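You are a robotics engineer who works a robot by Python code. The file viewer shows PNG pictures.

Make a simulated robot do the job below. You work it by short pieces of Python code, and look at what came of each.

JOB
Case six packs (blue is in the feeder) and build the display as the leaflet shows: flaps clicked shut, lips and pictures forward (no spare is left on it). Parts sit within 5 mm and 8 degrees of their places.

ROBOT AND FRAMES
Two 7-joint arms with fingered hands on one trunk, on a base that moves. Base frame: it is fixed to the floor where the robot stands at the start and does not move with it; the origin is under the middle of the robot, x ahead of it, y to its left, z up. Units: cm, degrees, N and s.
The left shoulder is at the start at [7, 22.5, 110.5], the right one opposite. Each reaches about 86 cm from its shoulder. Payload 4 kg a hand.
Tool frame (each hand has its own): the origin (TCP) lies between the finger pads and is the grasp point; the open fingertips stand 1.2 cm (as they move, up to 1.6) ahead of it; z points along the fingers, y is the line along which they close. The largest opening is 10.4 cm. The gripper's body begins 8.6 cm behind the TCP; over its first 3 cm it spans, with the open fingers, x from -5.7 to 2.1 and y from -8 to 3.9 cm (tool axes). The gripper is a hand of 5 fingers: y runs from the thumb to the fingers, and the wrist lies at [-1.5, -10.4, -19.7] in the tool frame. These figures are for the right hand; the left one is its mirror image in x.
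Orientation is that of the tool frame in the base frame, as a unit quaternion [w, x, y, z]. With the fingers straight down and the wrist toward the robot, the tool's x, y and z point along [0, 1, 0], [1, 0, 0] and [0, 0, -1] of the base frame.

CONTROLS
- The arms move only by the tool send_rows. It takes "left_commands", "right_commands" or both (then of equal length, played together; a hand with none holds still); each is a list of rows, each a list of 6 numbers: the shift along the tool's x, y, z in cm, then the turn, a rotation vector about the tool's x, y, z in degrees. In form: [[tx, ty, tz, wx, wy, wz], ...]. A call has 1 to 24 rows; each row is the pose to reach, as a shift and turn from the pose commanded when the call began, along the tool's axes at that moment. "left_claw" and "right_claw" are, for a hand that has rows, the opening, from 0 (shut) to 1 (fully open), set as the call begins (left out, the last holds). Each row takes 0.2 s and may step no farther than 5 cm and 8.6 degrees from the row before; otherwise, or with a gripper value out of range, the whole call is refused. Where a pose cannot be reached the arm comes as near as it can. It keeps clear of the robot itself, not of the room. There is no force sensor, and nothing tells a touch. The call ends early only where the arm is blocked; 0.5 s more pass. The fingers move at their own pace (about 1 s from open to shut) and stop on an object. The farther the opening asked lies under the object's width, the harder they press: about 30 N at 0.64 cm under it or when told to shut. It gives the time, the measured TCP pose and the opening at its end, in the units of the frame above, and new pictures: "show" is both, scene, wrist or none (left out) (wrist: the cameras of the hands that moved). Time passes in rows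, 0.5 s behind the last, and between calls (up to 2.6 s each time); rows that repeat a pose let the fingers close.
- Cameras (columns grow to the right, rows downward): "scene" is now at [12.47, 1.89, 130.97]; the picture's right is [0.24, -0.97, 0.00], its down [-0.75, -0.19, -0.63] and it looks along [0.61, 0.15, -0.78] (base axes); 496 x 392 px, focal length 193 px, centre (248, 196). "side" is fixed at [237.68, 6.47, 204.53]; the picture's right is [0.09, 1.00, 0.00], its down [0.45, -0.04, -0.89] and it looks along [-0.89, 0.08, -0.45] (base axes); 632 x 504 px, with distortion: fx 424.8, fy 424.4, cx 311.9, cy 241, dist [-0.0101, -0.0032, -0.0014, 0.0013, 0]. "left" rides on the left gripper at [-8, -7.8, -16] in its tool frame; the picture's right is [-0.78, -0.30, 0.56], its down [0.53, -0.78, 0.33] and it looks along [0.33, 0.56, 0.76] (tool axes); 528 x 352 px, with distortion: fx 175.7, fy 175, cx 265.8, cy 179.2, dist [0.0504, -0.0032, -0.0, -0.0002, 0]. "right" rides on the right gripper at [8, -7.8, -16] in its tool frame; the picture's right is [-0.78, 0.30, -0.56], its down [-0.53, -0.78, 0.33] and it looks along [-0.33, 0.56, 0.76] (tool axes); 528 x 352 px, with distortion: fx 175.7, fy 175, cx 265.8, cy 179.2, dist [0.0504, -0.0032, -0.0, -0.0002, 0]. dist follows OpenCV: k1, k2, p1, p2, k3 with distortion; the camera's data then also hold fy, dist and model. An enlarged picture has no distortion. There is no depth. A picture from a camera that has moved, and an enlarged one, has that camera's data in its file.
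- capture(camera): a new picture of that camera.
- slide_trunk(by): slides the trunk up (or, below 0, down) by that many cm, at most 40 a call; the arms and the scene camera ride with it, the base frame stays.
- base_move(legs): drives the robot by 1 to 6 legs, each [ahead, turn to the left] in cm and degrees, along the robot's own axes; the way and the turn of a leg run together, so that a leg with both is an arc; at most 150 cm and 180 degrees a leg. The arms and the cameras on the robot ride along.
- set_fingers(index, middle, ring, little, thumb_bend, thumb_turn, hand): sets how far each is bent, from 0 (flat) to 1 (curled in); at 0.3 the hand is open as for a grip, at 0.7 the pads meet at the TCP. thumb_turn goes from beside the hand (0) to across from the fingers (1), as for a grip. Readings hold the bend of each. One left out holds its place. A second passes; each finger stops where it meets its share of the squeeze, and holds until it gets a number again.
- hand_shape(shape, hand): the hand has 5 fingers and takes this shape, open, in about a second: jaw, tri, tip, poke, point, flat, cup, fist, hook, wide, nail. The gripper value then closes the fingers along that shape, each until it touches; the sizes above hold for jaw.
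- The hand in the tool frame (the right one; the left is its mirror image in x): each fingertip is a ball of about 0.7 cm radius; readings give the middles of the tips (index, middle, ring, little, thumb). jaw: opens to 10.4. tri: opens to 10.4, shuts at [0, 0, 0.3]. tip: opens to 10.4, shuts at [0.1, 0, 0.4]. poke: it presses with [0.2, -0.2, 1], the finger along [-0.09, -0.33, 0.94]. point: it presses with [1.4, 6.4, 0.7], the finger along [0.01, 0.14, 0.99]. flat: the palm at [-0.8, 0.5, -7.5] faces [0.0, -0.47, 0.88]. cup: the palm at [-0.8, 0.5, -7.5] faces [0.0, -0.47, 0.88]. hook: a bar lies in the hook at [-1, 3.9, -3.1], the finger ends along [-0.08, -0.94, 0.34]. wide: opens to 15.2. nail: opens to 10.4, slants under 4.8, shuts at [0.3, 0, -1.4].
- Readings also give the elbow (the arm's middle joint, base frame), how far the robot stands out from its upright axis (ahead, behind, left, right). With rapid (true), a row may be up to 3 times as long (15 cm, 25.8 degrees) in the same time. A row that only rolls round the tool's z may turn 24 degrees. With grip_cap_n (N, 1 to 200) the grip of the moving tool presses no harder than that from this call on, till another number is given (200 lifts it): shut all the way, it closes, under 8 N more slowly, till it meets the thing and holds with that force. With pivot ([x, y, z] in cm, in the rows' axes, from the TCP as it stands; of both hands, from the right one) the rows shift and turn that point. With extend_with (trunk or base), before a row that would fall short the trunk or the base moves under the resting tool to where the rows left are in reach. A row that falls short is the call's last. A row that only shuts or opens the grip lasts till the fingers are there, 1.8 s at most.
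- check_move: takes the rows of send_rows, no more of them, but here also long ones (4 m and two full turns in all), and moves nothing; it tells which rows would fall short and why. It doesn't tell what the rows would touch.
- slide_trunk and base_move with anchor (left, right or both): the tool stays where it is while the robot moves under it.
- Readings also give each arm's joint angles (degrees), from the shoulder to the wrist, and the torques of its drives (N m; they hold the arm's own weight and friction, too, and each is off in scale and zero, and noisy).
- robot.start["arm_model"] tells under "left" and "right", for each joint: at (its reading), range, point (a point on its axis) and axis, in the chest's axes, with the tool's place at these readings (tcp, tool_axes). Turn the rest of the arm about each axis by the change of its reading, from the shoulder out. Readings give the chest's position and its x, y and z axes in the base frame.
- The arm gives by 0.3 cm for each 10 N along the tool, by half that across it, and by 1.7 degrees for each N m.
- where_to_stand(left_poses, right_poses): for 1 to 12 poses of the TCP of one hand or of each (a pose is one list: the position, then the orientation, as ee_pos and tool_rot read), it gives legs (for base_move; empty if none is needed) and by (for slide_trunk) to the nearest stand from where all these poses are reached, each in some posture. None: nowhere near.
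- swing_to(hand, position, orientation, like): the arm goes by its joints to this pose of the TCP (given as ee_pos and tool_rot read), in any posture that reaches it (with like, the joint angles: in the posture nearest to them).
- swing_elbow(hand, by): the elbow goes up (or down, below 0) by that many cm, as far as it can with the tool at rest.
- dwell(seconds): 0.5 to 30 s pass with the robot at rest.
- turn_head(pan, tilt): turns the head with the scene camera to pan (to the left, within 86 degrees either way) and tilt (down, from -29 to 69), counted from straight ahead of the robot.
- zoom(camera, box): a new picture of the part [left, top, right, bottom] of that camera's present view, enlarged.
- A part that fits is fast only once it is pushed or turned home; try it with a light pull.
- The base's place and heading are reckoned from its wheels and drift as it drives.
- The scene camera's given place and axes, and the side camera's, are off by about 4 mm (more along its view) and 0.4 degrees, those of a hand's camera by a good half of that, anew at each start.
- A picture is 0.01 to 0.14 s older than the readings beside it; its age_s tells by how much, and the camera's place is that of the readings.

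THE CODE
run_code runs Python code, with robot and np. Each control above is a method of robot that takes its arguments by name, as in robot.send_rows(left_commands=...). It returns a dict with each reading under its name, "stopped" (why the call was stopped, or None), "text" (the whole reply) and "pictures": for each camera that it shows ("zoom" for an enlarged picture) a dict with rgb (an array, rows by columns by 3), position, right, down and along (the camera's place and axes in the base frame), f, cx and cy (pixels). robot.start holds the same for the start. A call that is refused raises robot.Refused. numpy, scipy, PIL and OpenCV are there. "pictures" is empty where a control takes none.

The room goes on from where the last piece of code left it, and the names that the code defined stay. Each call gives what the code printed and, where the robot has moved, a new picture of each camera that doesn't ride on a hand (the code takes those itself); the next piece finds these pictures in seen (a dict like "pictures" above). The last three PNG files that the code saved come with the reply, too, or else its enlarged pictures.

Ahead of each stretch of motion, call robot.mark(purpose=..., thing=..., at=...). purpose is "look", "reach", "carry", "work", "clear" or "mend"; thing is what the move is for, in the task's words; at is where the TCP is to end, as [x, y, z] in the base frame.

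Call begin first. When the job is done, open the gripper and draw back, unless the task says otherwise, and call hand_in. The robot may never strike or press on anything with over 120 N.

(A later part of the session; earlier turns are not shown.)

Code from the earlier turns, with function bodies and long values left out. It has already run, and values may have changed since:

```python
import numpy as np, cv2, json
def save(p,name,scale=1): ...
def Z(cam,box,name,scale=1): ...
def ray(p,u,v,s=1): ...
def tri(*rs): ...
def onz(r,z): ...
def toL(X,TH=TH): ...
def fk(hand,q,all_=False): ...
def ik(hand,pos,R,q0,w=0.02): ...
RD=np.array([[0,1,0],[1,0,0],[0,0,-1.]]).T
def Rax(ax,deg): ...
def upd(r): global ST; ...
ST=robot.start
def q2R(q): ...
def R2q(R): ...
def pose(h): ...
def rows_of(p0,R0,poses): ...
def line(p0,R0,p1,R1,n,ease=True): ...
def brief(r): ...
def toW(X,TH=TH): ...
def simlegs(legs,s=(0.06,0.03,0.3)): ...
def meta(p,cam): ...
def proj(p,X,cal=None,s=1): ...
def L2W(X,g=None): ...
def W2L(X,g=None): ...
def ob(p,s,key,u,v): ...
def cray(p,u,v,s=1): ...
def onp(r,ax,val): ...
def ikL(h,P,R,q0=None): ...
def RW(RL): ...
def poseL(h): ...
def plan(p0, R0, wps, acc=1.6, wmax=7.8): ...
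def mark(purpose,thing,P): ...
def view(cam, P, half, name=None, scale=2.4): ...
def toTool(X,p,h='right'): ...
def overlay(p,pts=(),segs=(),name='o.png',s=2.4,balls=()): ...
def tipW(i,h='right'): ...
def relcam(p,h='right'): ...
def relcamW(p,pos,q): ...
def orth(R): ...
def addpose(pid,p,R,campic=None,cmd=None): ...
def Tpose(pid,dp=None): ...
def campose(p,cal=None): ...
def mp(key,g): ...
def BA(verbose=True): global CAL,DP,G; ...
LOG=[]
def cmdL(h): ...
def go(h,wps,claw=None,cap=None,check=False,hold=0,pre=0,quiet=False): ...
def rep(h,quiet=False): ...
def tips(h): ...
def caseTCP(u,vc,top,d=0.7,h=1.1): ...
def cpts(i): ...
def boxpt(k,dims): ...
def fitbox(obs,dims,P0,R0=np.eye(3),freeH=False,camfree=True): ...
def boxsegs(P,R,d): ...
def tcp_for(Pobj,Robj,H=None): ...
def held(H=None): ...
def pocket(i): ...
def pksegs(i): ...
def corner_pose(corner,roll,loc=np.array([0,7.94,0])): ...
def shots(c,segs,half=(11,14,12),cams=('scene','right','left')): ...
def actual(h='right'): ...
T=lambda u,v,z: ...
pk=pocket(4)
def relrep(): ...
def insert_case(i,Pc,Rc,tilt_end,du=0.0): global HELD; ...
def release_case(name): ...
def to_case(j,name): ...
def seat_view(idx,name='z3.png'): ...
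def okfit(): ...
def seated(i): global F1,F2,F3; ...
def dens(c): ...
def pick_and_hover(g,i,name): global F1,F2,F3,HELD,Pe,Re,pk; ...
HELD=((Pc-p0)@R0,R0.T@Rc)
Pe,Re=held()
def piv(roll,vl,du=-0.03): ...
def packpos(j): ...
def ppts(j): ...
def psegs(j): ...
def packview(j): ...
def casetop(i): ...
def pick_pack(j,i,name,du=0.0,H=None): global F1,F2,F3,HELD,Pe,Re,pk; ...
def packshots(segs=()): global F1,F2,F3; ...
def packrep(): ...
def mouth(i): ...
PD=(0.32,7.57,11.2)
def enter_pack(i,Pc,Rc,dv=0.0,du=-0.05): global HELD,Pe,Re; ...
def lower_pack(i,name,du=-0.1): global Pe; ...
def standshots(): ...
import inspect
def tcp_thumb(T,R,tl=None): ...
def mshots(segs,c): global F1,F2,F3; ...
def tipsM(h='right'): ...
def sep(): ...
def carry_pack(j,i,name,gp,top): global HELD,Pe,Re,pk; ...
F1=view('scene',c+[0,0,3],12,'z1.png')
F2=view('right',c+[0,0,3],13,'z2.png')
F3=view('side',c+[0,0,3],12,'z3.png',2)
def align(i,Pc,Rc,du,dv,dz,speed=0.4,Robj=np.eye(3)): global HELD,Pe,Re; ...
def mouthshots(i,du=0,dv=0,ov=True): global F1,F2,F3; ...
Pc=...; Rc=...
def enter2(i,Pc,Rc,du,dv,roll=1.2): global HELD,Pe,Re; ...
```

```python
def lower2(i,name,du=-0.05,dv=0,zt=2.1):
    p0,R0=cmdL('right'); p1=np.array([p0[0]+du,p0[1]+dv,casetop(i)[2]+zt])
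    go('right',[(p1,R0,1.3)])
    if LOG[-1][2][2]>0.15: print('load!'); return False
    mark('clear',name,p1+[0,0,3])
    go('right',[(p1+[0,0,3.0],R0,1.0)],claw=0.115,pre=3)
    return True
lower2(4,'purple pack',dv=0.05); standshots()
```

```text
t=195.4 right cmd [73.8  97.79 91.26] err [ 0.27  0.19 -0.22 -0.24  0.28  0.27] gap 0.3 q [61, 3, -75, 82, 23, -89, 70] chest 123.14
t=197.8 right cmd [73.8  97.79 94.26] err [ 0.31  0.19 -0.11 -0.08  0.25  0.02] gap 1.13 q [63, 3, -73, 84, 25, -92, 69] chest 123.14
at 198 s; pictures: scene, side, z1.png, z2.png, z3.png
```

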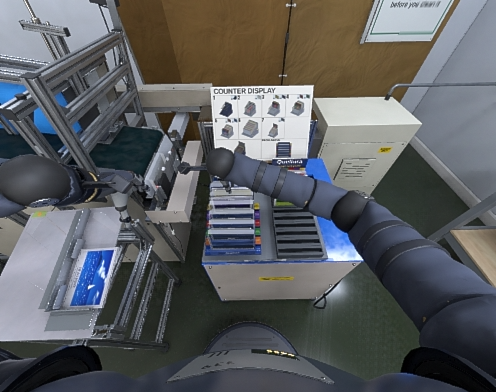

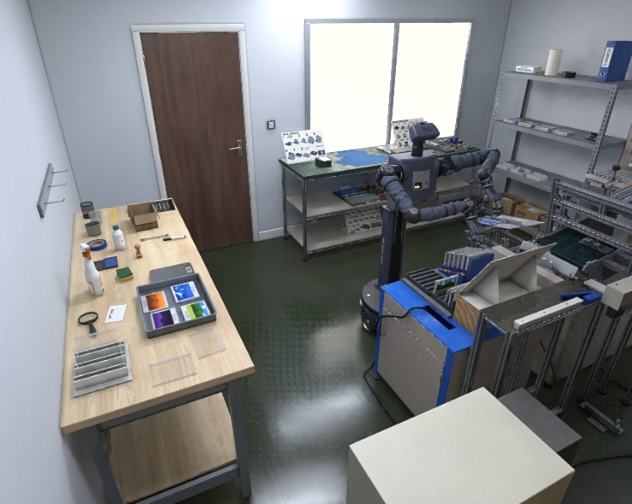

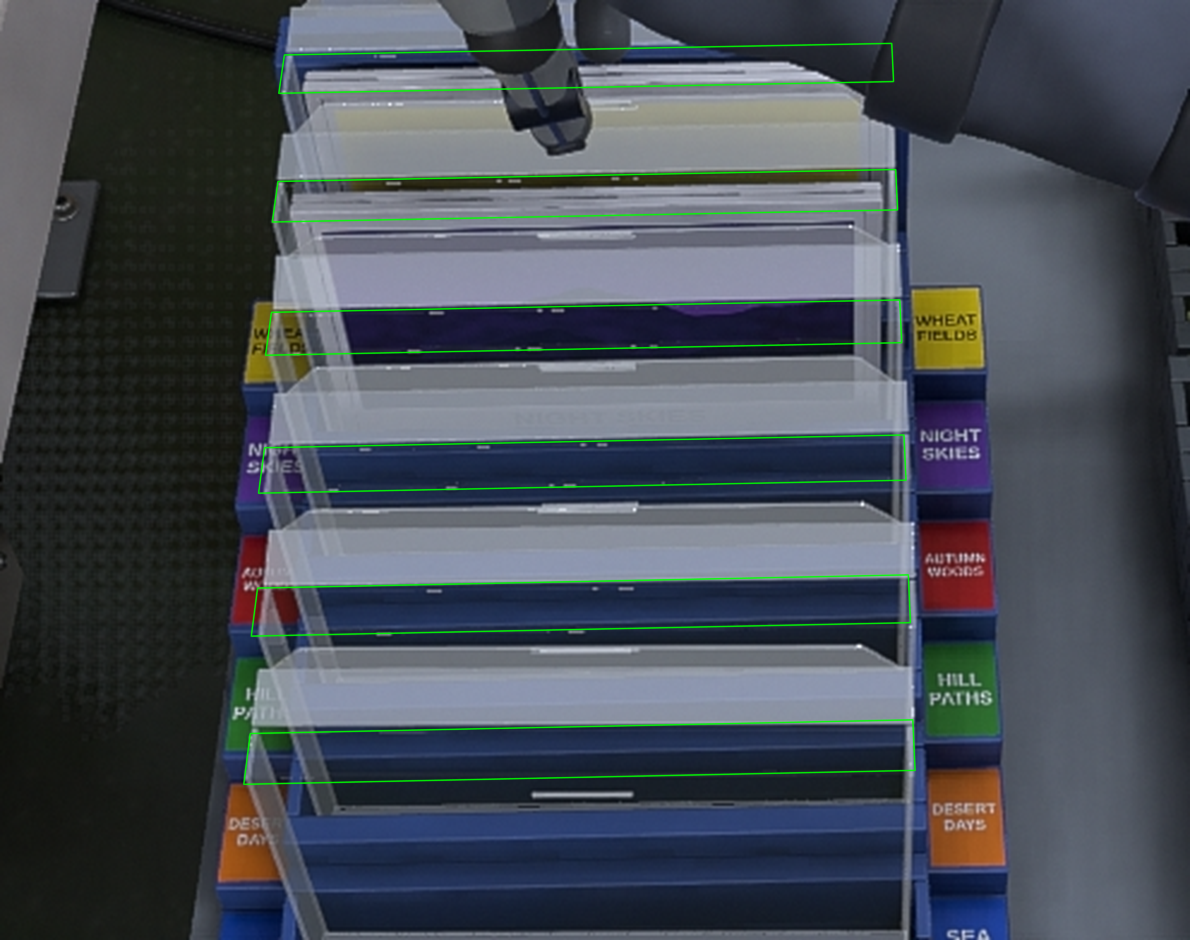

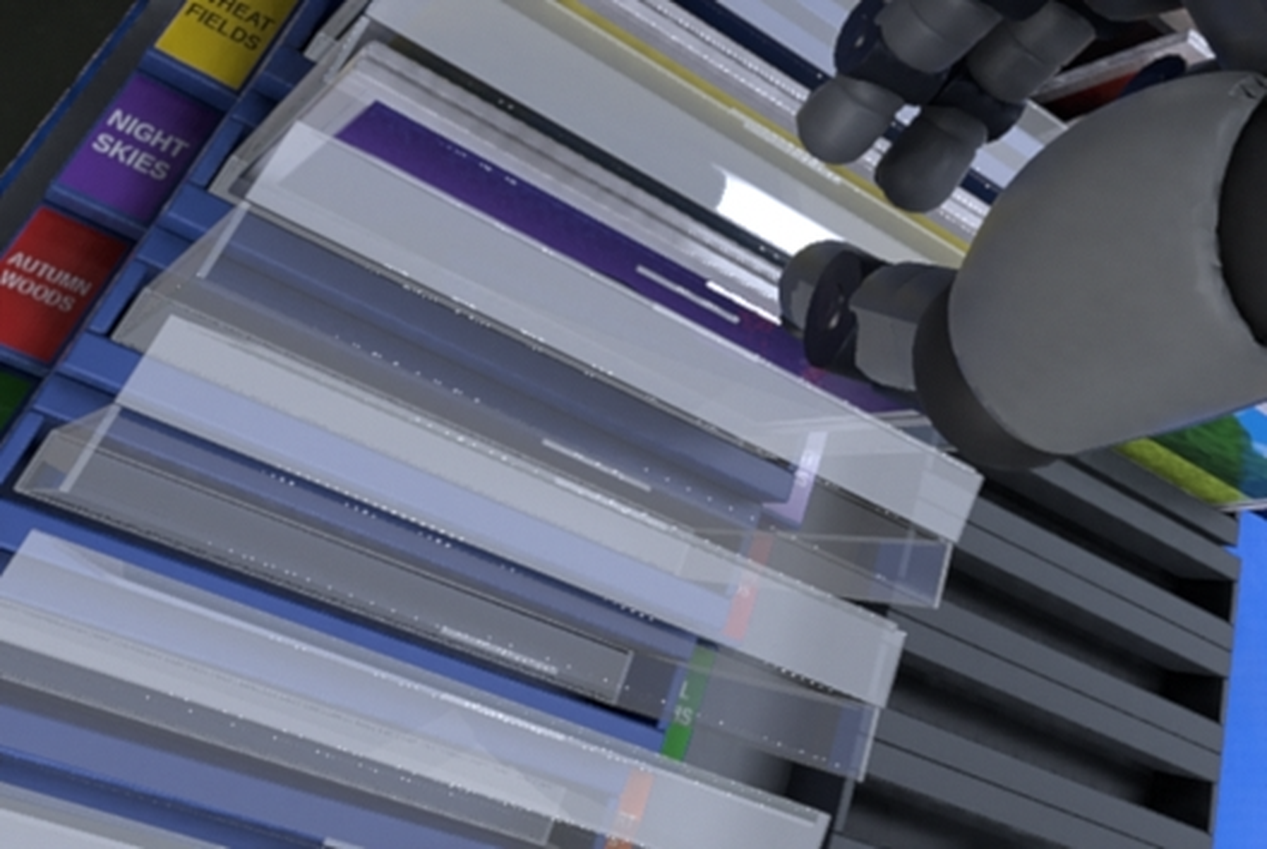

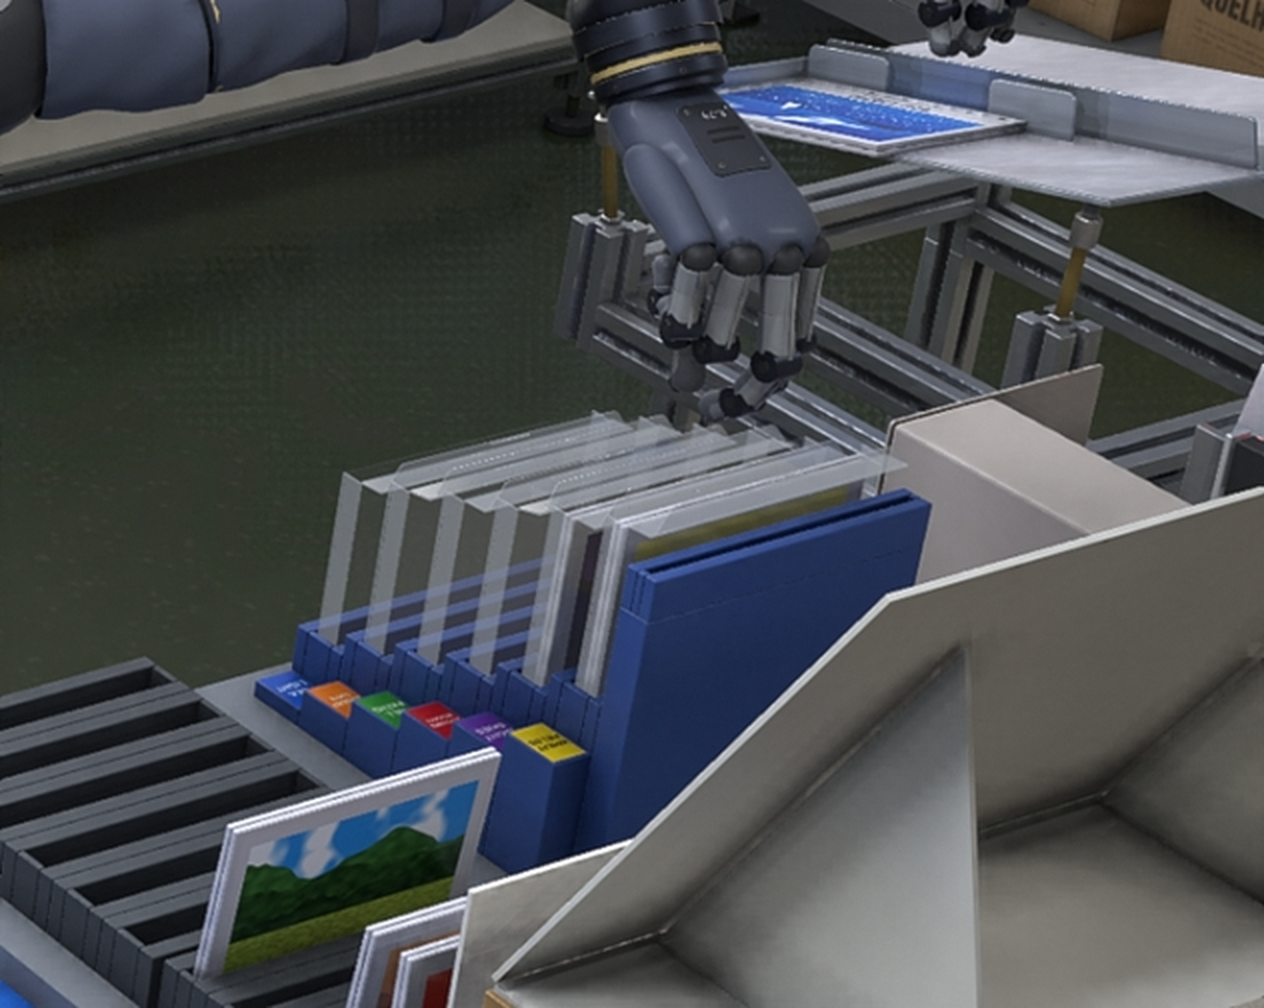

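```python
p,R=poseL('right')
H1=view('right',p+R@[0,1,-3.5],8,'z1.png'); H2=view('left',p+R@[0,0,-3.5],9,'z2.png'); H3=view('side',p+R@[0,0,-3.5],6,'z3.png',2)
print(ST['right_fingertips'],ST['right_bend'],p)
```

```text
[[0.82, 1.28, 0.44], [-0.86, 1.26, 0.39], [-2.49, -0.65, -5.5], [-3.64, -0.93, -6.24], [-0.01, -1.39, 0.33]] [0.66, 0.66, 0.95, 0.96, 0.66, 1.0] [74.11 97.97 94.15]
at 198 s; pictures: z1.png, z2.png, z3.png
```

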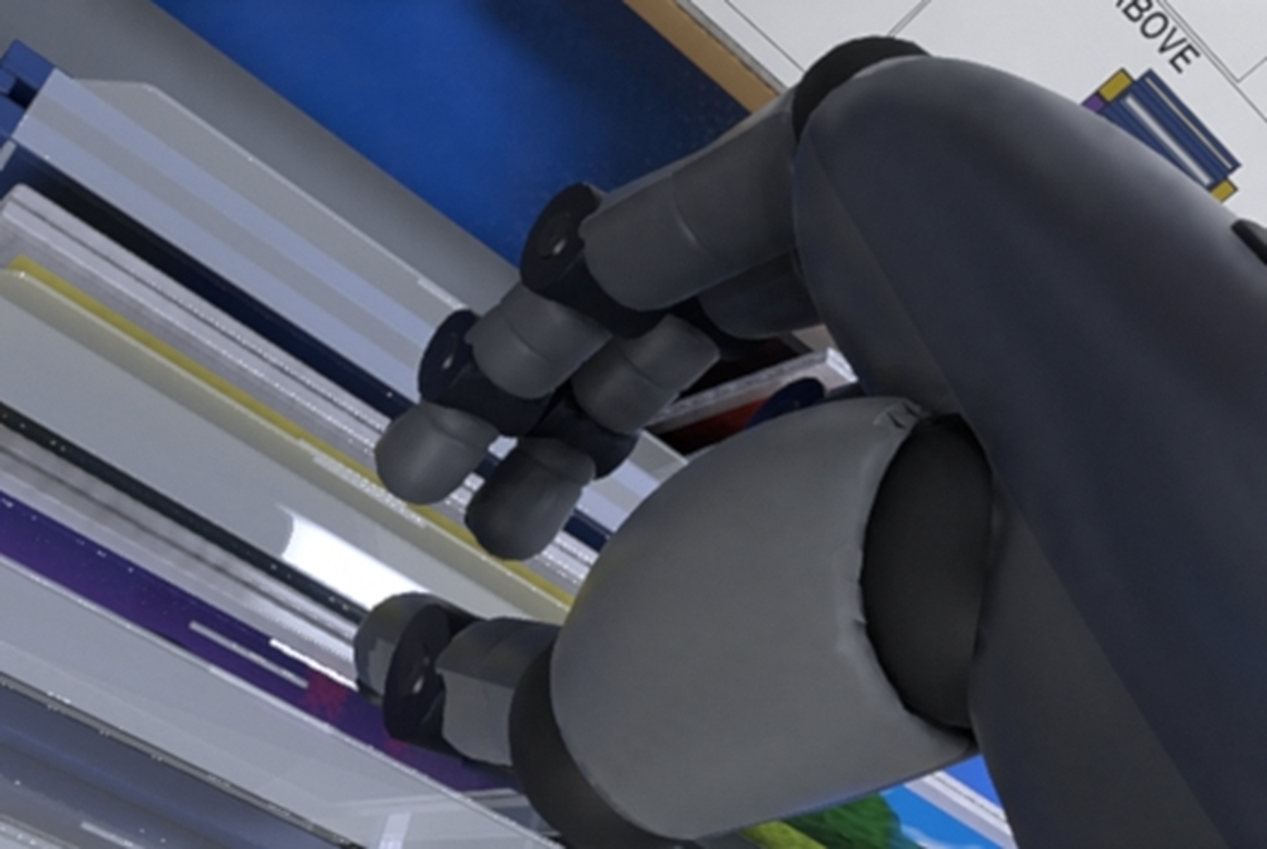

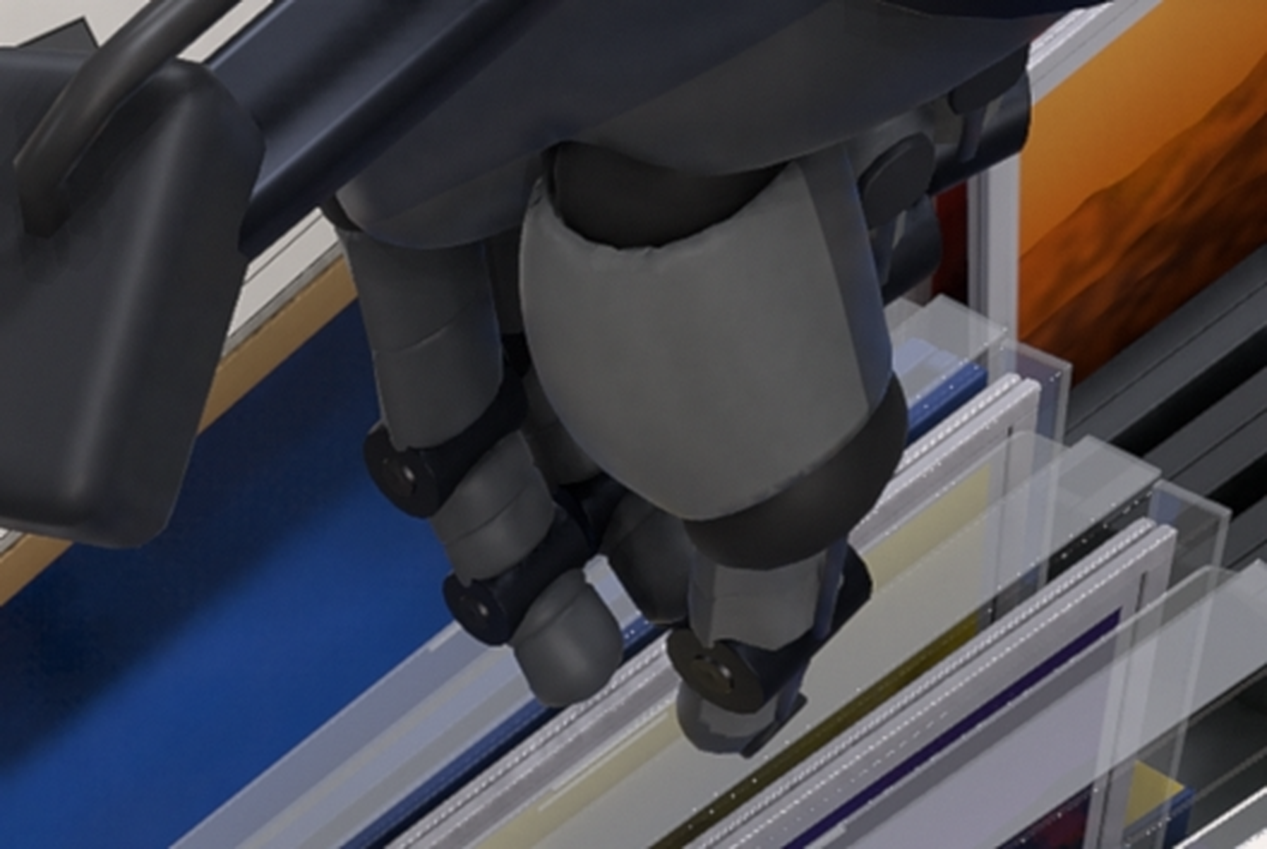

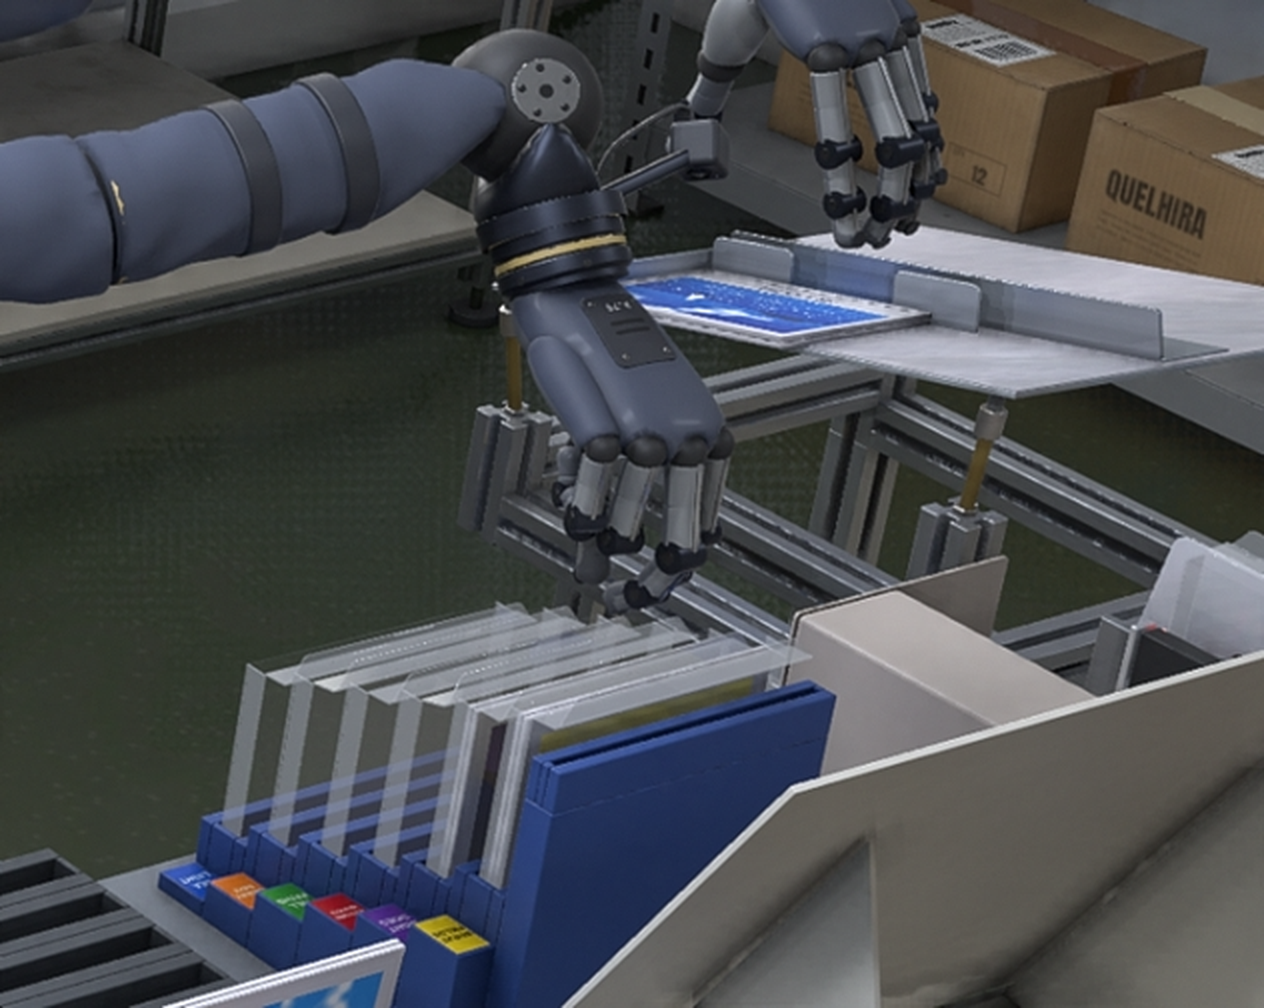

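```python
def tl_(X): return ((X-p)@R).round(2)
for n,a,b in [('PIP',(558,247),(403,476)),('DIP',(450,357),(479,610)),('thumbIP',(419,683),(718,674)),('index tip',(420,462),(565,660)),('nail',(365,695),(748,755))]:
    X,e=tri(cray(H1,*a,2.4),cray(H2,*b,2.4)); print(n,tl_(X),e)
def ontool(pic,xy,s,ax,val):
    o,d=cray(pic,*xy,s); o=(o-p)@R; d=d@R; return (o+d*(val-o[ax])/d[ax]).round(2)
print('PIP',ontool(H1,(558,247),2.4,0,1.95),'DIP',ontool(H1,(450,357),2.4,0,1.7),'TIP',ontool(H1,(419,683),2.4,0,0.95))
for n,xy,x in [('midPIP',(682,560),-1.0),('midDIP',(645,595),-0.95),('midMCP',(688,450),-1.1),('ringPIP',(622,540),-2.9),('ringMCP',(645,450),-3.1),('littlePIP',(588,522),-4.4),('littleMCP',(598,447),-4.8)]:
    print(n,ontool(H3,xy,2,0,x))
print('nail',ontool(H2,(750,755),2.4,0,0.4),ontool(H2,(805,697),2.4,0,-0.4),'thumb MCP',ontool(H2,(800,500),2.4,0,0.4))
```

```text
PIP [ 1.79  2.98 -2.98] [0.13, 0.13]
DIP [ 1.36  2.61 -0.04] [0.12, 0.12]
thumbIP [ 0.71 -2.43 -1.19] [0.15, 0.15]
index tip [0.88 1.27 0.71] [0.13, 0.13]
nail [ 0.16 -1.99  1.32] [0.17, 0.17]
PIP [ 1.95  2.56 -3.56] DIP [ 1.7   1.92 -1.1 ] TIP [ 0.95 -2.69 -1.98]
midPIP [-1.    4.37 -2.97]
midDIP [-0.95  2.71 -0.36]
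midMCP [-1.1   3.33 -8.11]
ringPIP [-2.9   2.44 -3.4 ]
ringMCP [-3.1   2.73 -8.14]
littlePIP [-4.4   1.64 -4.19]
littleMCP [-4.8   1.6  -8.05]
nail [ 0.4  -2.22  1.16] [-0.4  -2.26  0.75] thumb MCP [ 0.4  -3.76 -4.42]
at 198 s; pictures: none, as the robot has not moved
```

```python
fs=[k for k,v in list(globals().items()) if inspect.isfunction(v) and v.__module__==go.__module__]; print(fs)
segs=psegs(3)+psegs(4)
pS=view('side',packpos(4)+[0,-4,-2],8); overlay(pS,segs=segs,name='z1.png',s=2)
pL=view('left',packpos(4)+[0,5,0],12); overlay(pL,segs=segs,name='z2.png')
```

```text
['save', 'Z', 'ray', 'tri', 'onz', 'toL', 'fk', 'ik', 'Rax', 'upd', 'q2R', 'R2q', 'pose', 'rows_of', 'line', 'brief', 'toW', 'simlegs', 'f', 'meta', 'campose', 'proj', 'L2W', 'W2L', 'mp', 'ob', 'BA', 'cray', 'onp', 'ikL', 'RW', 'poseL', 'plan', 'go', 'rep', 'tips', 'mark', 'view', 'toTool', 'overlay', '_mp', 'tipW', 'relcam', 'relcamW', 'orth', 'addpose', 'Tpose', 'cmdL', 'caseTCP', 'cpts', 'boxpt', 'fitbox', 'boxsegs', 'tcp_for', 'held', 'pocket', 'pksegs', 'corner_pose', 'shots', 'actual', 'T', 'relrep', 'insert_case', 'release_case', 'to_case', 'seat_view', 'pick_and_hover', 'okfit', 'seated', 'dens', 'piv', 'packpos', 'ppts', 'psegs', 'packview', 'casetop', 'pick_pack', 'packshots', 'packrep', 'mouth', 'enter_pack', 'lower_pack', 'standshots', 'tcp_thumb', 'mshots', 'tipsM', 'sep', 'carry_pack', 'align', 'mouthshots', 'enter2', 'lower2', 'tl_', 'ontool']
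at 198 s; pictures: z1.png, z2.png
```

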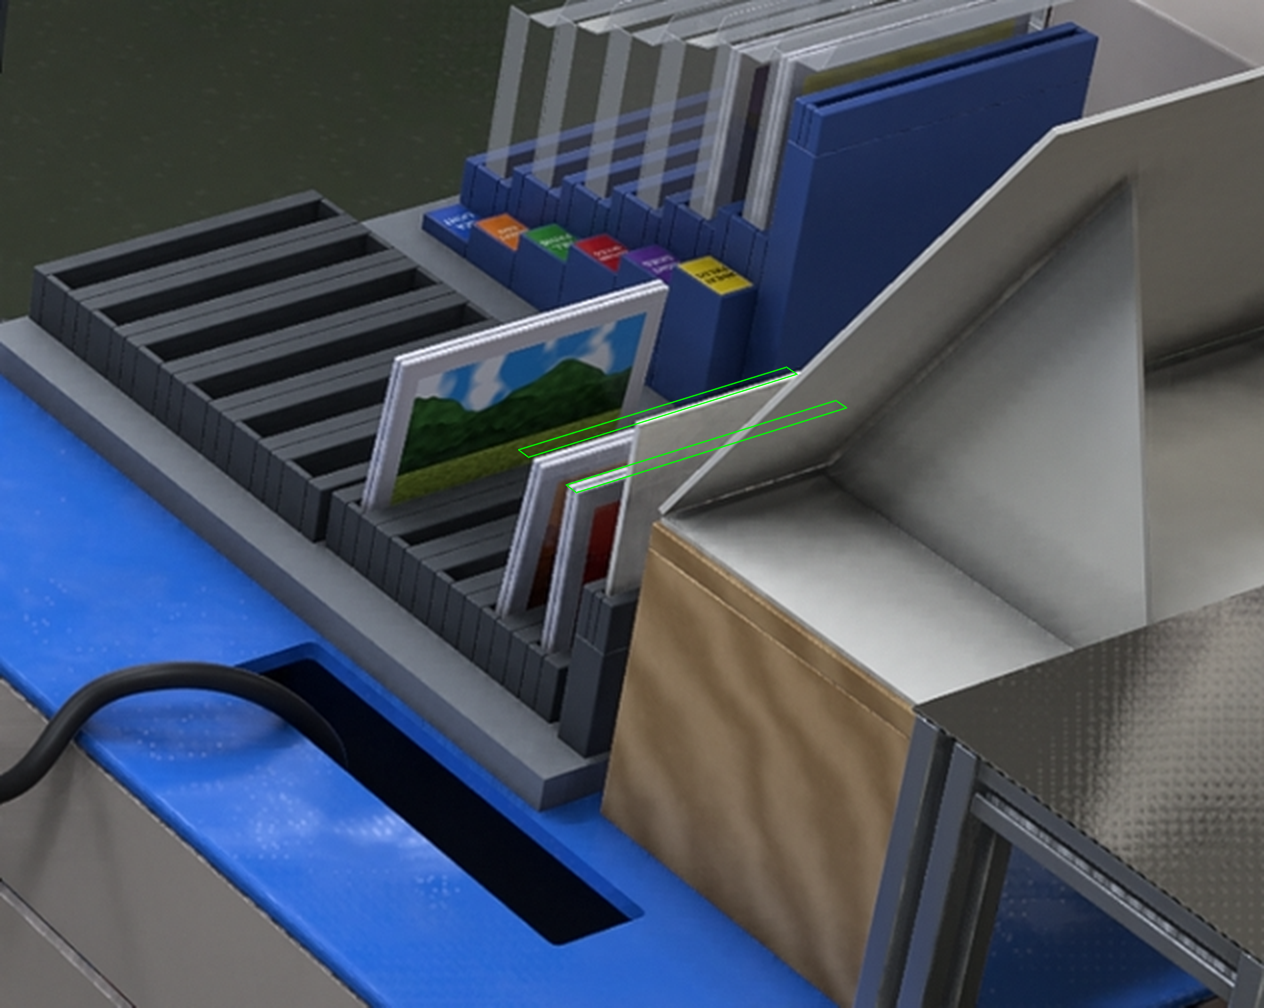

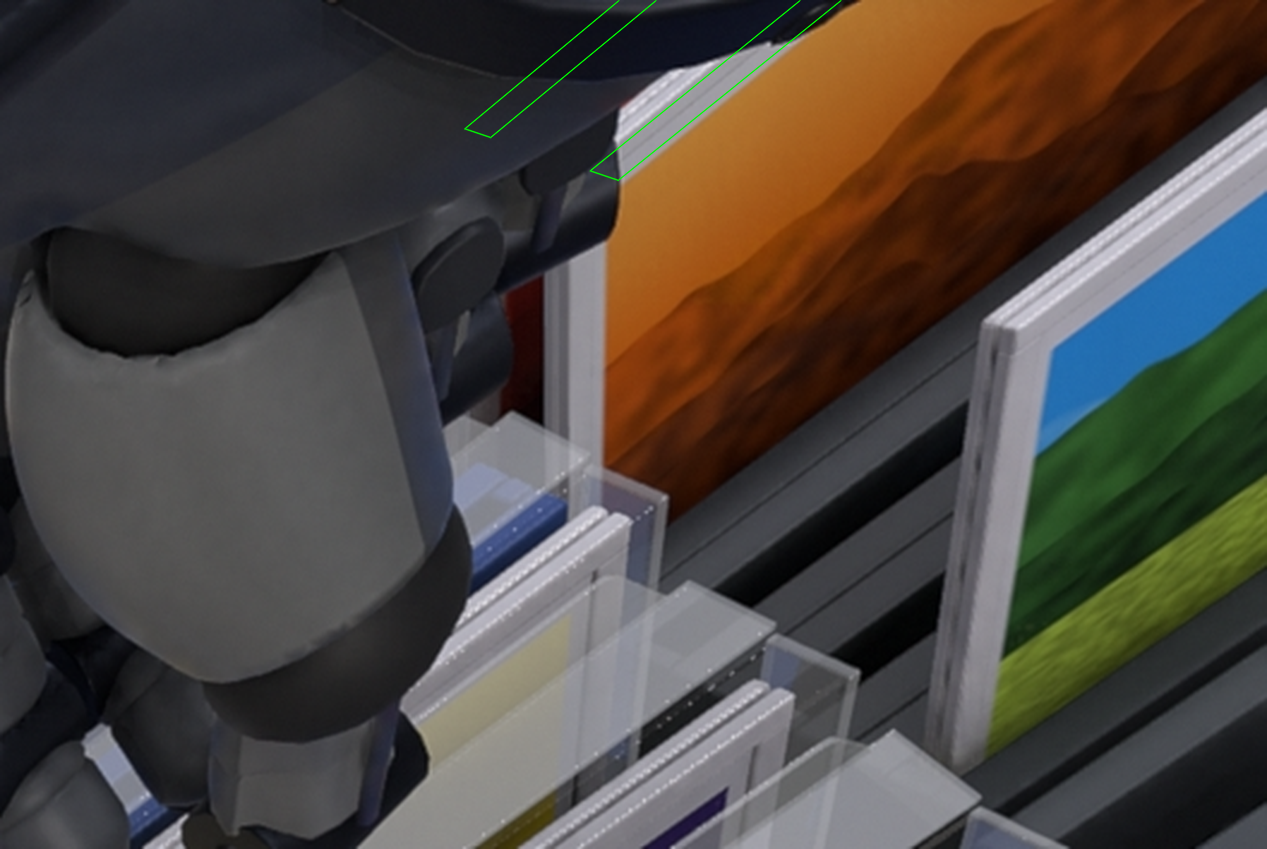

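```python
for roll in (70,60):
  for yaw in (0,-10,-20):
    Rr=Rax('x',roll)@Rax('y',yaw)@RD
    print(roll,yaw,ikL('right',np.array([92.5,65.3,81.7]),Rr,np.array([20,30,-60,70,40,-20,20.])),ikL('right',np.array([92.,65.3,95]),Rr,np.array([20,30,-60,70,40,-20,20.])))
print([ (j['range']) for j in robot.start['arm_model']['right']['joints']] if 'joints' in robot.start['arm_model']['right'] else robot.start['arm_model']['right'].keys())
print('orange tFR',onp(cray(pS,534,460,2),2,82.87),'hdr',onp(cray(pS,637,423,2),1,64.57),onp(cray(pS,610,595,2),1,64.57))
pC=view('scene',np.array([99,64,86]),14,'z3.png')
for n,xy in [('ledge',(692,280))]: pass
for pic,xy in [(pS,(661,513)),(pS,(1056,131))]: print(cray(pic,*xy,2))
p0=seen['scene']; print(p0['position'])
```

```text
70 0 (array([ 55.,  17., -13.,   7., 106., -58., -35.]), np.float64(7.33), 5, array([ 50.,  59., 107.])) (array([ 65.,  19.,   1.,   7.,  86., -66., -24.]), np.float64(2.42), 5, array([ 52.,  58., 112.]))
70 -10 (array([ 53.,  16.,   2.,   7., 100., -53., -40.]), np.float64(5.07), 5, array([ 49.,  60., 106.])) (array([ 58.,  16.,  14.,  18.,  78., -61., -22.]), np.float64(0.01), 16, array([ 50.,  59., 108.]))
70 -20 (array([ 54.,  18., -72.,   7.,   7.,  44., 127.]), np.float64(3.07), 5, array([ 49.,  61., 105.])) (array([ 43.,  17.,   3.,  44.,  87., -48.,  -9.]), np.float64(0.0), 40, array([ 46.,  59., 102.]))
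60 0 (array([ 58.,  17., -16.,   7., 100., -54., -35.]), np.float64(5.82), 5, array([ 50.,  60., 108.])) (array([ 68.,  18.,  -1.,   7.,  78., -64., -24.]), np.float64(1.25), 5, array([ 52.,  58., 113.]))
60 -10 (array([ 55.,  15.,  -0.,   7.,  94., -49., -41.]), np.float64(3.63), 5, array([ 50.,  60., 107.])) (array([ 53.,  19.,  -3.,  33.,  82., -56., -12.]), np.float64(0.0), 31, array([ 49.,  58., 106.]))
60 -20 (array([ 53.,  13.,  22.,   7.,  83., -45., -50.]), np.float64(1.76), 5, array([ 49.,  61., 106.])) (array([ 42.,  20.,  -6.,  50.,  82., -43.,  -4.]), np.float64(0.0), 43, array([ 45.,  58., 102.]))
dict_keys(['at', 'range', 'point', 'axis', 'slides', 'tcp', 'tool_axes'])
orange tFR [90.38 65.02 82.87] hdr [96.07 64.57 88.27] [96.27 64.57 79.7 ]
(array([226.33, -75.52, 205.56]), array([-0.57,  0.62, -0.54]))
(array([226.33, -75.52, 205.56]), array([-0.56,  0.69, -0.46]))
[ -3.71  96.54 143.75]
at 198 s; pictures: z3.png
```

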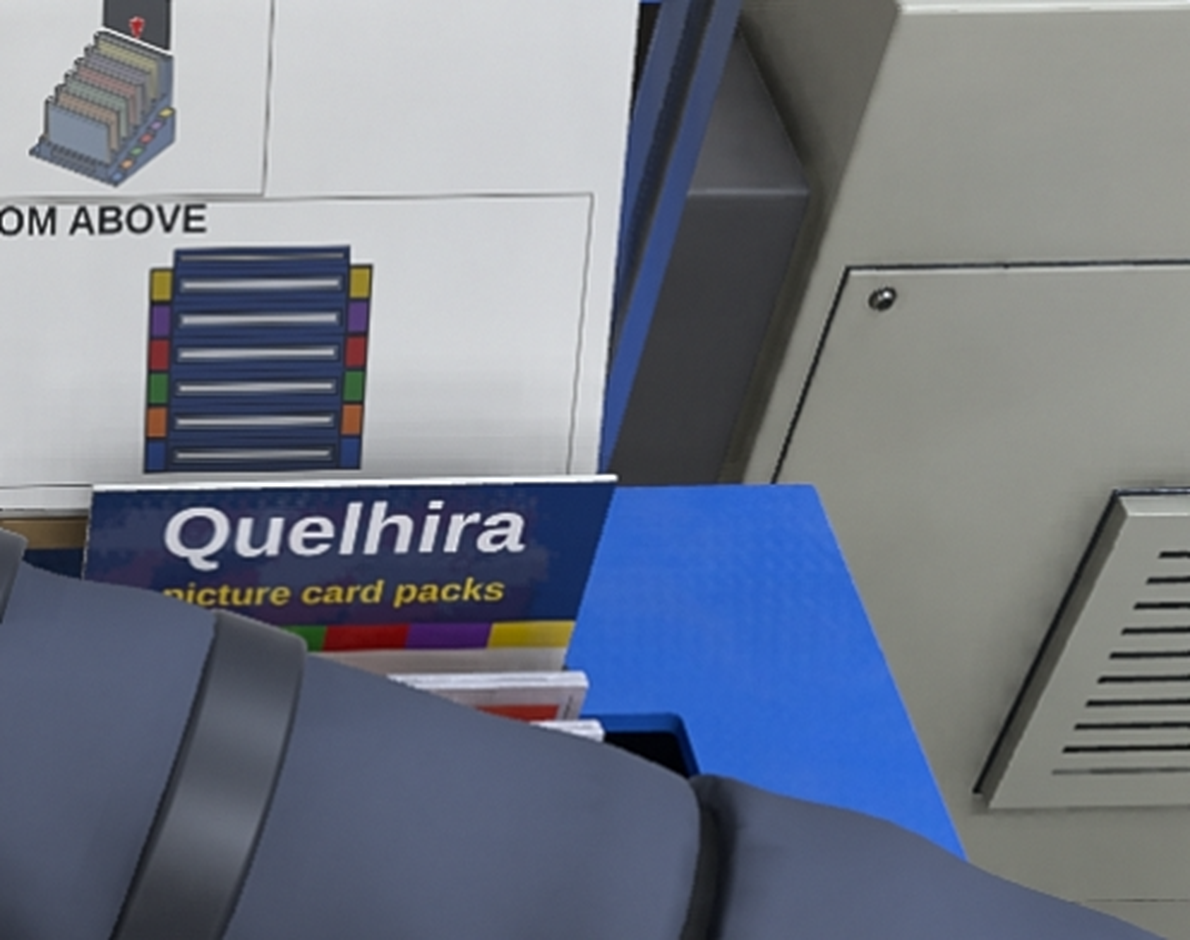

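```python
def RSd(roll,yaw): return Rax('z',-yaw)@Rax('x',roll)@RD   # yaw>0: tips point towards +u
print(RSd(70,20).round(2))
for dz in (10,14,18):
  for roll,yaw in ((70,5),(70,20),(80,5),(80,20)):
    a=ikL('right',np.array([92.4,65.4,81.6+dz]),RSd(roll,yaw),np.array([50,17,0,40,85,-50,-15.]))
    print(dz,roll,yaw,a[:3],a[3]-[0,0,dz])
def handS(g=1.15):
    k=(g-1.15)/2
    def seg(a,b,ra,rb,n=5): return [(np.array(a)*(1-t)+np.array(b)*t,ra*(1-t)+rb*t) for t in np.linspace(0,1,n)]
    T=seg((0,-1.39-k,0.33),(0,-2.5-.8*k,-1.3),.78,.95)+seg((0,-2.5-.8*k,-1.3),(0.3,-3.8-.5*k,-4.4),.95,1.4)+[(np.array([x,-2.05-k,1.1]),.12) for x in(-.35,.35)]
    F=[]
    for x,d,pp,m in((.87,2.4,3.1,2.9),(-.9,2.55,3.8,3.1)):
        F+=seg((x,1.27+k,.4),(x,d+.8*k,-.8),.75,.85)+seg((x,d+.8*k,-.8),(x*1.1,pp+.5*k,-3.3),.85,.92)+seg((x*1.1,pp+.5*k,-3.3),(x*1.3,m,-8),.92,1.05)
    F+=[(np.array([-2.9,2.44,-3.4]),.9),(np.array([-4.4,1.64,-4.2]),.85)]
    return T,F
def slab(X,utop,u0,hd,v0,hw,top,z0=71.67):
    u=u0+(utop-u0)*(X[2]-z0)/(top-z0)
    q=np.array([abs(X[0]-u)-hd,abs(X[1]-v0)-hw,X[2]-top]); return np.linalg.norm(np.maximum(q,0))+min(q.max(),0)
def clear(P,R,uo,ur,g=1.15):
    T,F=handS(g); f=lambda S,*a:round(min(slab(P+R@c,*a)-r for c,r in S),2)
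    return dict(th_or=f(T,uo,89.77,.32,72.54,7.57,82.87),th_red=f(T,ur,92.77,.32,72.54,7.57,82.87),f_red=f(F,ur,92.77,.32,72.54,7.57,82.87),f_hdr=f(F,96.0,96.0,.15,72.58,8.01,88.2))
for roll in (60,70,80):
  for yaw in (0,8):
    for d in (0.8,1.1):
      R=RSd(roll,yaw); P=np.array([92.35,64.97+d,81.6])-0.35*R[:,2]
      print(roll,yaw,d,{k:float(v) for k,v in clear(P,R,88.92,92.4).items()})
```

```text
[[ 0.12  0.94  0.32]
 [ 0.32 -0.34  0.88]
 [ 0.94  0.   -0.34]]
10 70 5 (array([ 62.,  17.,   6.,   7.,  85., -61., -26.]), np.float64(2.29), 5) [ 51.  59. 100.]
10 70 20 (array([ 46.,  16.,   2.,  36.,  84., -47.,  -7.]), np.float64(0.0), 34) [47. 60. 92.]
10 80 5 (array([ 59.,  17.,   7.,   7.,  93., -63., -26.]), np.float64(3.54), 5) [51. 59. 99.]
10 80 20 (array([ 51.,  12.,  23.,  22.,  82., -54., -21.]), np.float64(0.01), 20) [49. 61. 94.]
14 70 5 (array([ 65.,  18.,  11.,   7.,  77., -63., -23.]), np.float64(1.09), 5) [52. 58. 98.]
14 70 20 (array([ 44.,  19.,  -4.,  46.,  83., -46.,   5.]), np.float64(0.0), 42) [46. 58. 88.]
14 80 5 (array([ 63.,  18.,  12.,   7.,  86., -65., -23.]), np.float64(2.22), 5) [51. 58. 96.]
14 80 20 (array([ 45.,  15.,   9.,  38.,  88., -51.,  -6.]), np.float64(0.0), 36) [47. 60. 88.]
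18 70 5 (array([ 68.,  18.,  15.,  10.,  70., -66., -18.]), np.float64(0.09), 8) [52. 58. 95.]
18 70 20 (array([ 45.,  22.,  -8.,  53.,  81., -46.,  15.]), np.float64(0.0), 45) [46. 57. 85.]
18 80 5 (array([ 66.,  18.,  18.,   7.,  78., -67., -20.]), np.float64(1.06), 5) [52. 58. 94.]
18 80 20 (array([ 44.,  17.,   3.,  47.,  87., -49.,   5.]), np.float64(0.0), 40) [46. 59. 84.]
60 0 0.8 {'th_or': -0.1, 'th_red': 0.38, 'f_red': 0.08, 'f_hdr': -0.02}
60 0 1.1 {'th_or': -0.29, 'th_red': 0.38, 'f_red': 0.08, 'f_hdr': -0.13}
60 8 0.8 {'th_or': -0.47, 'th_red': 0.37, 'f_red': 0.01, 'f_hdr': 0.26}
60 8 1.1 {'th_or': -0.55, 'th_red': 0.37, 'f_red': 0.01, 'f_hdr': 0.23}
70 0 0.8 {'th_or': -0.02, 'th_red': 0.38, 'f_red': 0.08, 'f_hdr': 0.07}
70 0 1.1 {'th_or': -0.23, 'th_red': 0.38, 'f_red': 0.08, 'f_hdr': -0.07}
70 8 0.8 {'th_or': -0.42, 'th_red': 0.37, 'f_red': 0.03, 'f_hdr': 0.38}
70 8 1.1 {'th_or': -0.57, 'th_red': 0.37, 'f_red': 0.03, 'f_hdr': 0.29}
80 0 0.8 {'th_or': 0.0, 'th_red': 0.38, 'f_red': 0.08, 'f_hdr': 0.09}
80 0 1.1 {'th_or': -0.2, 'th_red': 0.38, 'f_red': 0.08, 'f_hdr': -0.11}
80 8 0.8 {'th_or': -0.38, 'th_red': 0.37, 'f_red': 0.05, 'f_hdr': 0.38}
80 8 1.1 {'th_or': -0.58, 'th_red': 0.37, 'f_red': 0.05, 'f_hdr': 0.31}
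at 198 s; pictures: none, as the robot has not moved
```

```python
def RPh(a): return Rax('y',-a)@RD
for P,a in (([92.75,72.54,84.35],25),([92.1,72.54,82.5],3),([91.8,72.54,96.2],3)): print(ikL('right',np.array(P),RPh(a),np.array([50,22,-51,64,26,-55,35.])))
P=np.array([92.6,72.54,85.35])
mark('reach','red pack',[92.1,72.54,82.5])
wps=[(np.array([81,86,95.0]),RPh(8),4,3),(np.array([90.8,72.54,89.5]),RPh(25),4,2.5),(P,RPh(25),1.5)]
if go('right',wps,check=True): go('right',wps)
print(tipsM()[[0,1,4]],sep())
def rshots(c,segs=()):
    global F1,F2,F3
    F1=view('scene',c,10); F2=view('right',c,6); F3=view('side',c,10)
    b=[(t,0.7) for t in tipsM()[[0,1,4]]]
    overlay(F1,segs=segs,balls=b,name='z1.png'); overlay(F2,segs=segs,balls=b,name='z2.png'); overlay(F3,segs=segs,balls=b,name='z3.png',s=2)
rshots(np.array([92,72.5,83]),psegs(3)+psegs(4))
```

```text
(array([ 49.,  21., -57.,  58.,   2., -32.,  57.]), np.float64(0.0), 44, array([ 47.,  59., 103.]))
(array([ 61.,  14., -64.,  39.,  40., -43.,  29.]), np.float64(0.0), 37, array([ 52.,  62., 108.]))
(array([ 72.,  23., -67.,  58.,  46., -59.,  35.]), np.float64(0.0), 46, array([ 52.,  58., 114.]))
13 rows; every row is in reach
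t=200.8 right cmd [92.6  72.54 85.35] err [ 0.13  0.12 -0.14 -0.36  0.34  0.06] gap 1.13 q [54, 24, -68, 60, 4, -34, 66] chest 123.17
[[94.08 73.49 85.34]
 [94.04 71.81 85.39]
 [91.61 72.65 84.33]] (np.float64(2.66), [[0.82, 1.28, 0.44], [-0.86, 1.26, 0.39], [-0.01, -1.39, 0.33]])
at 201 s; pictures: scene, side, z1.png, z2.png, z3.png
```

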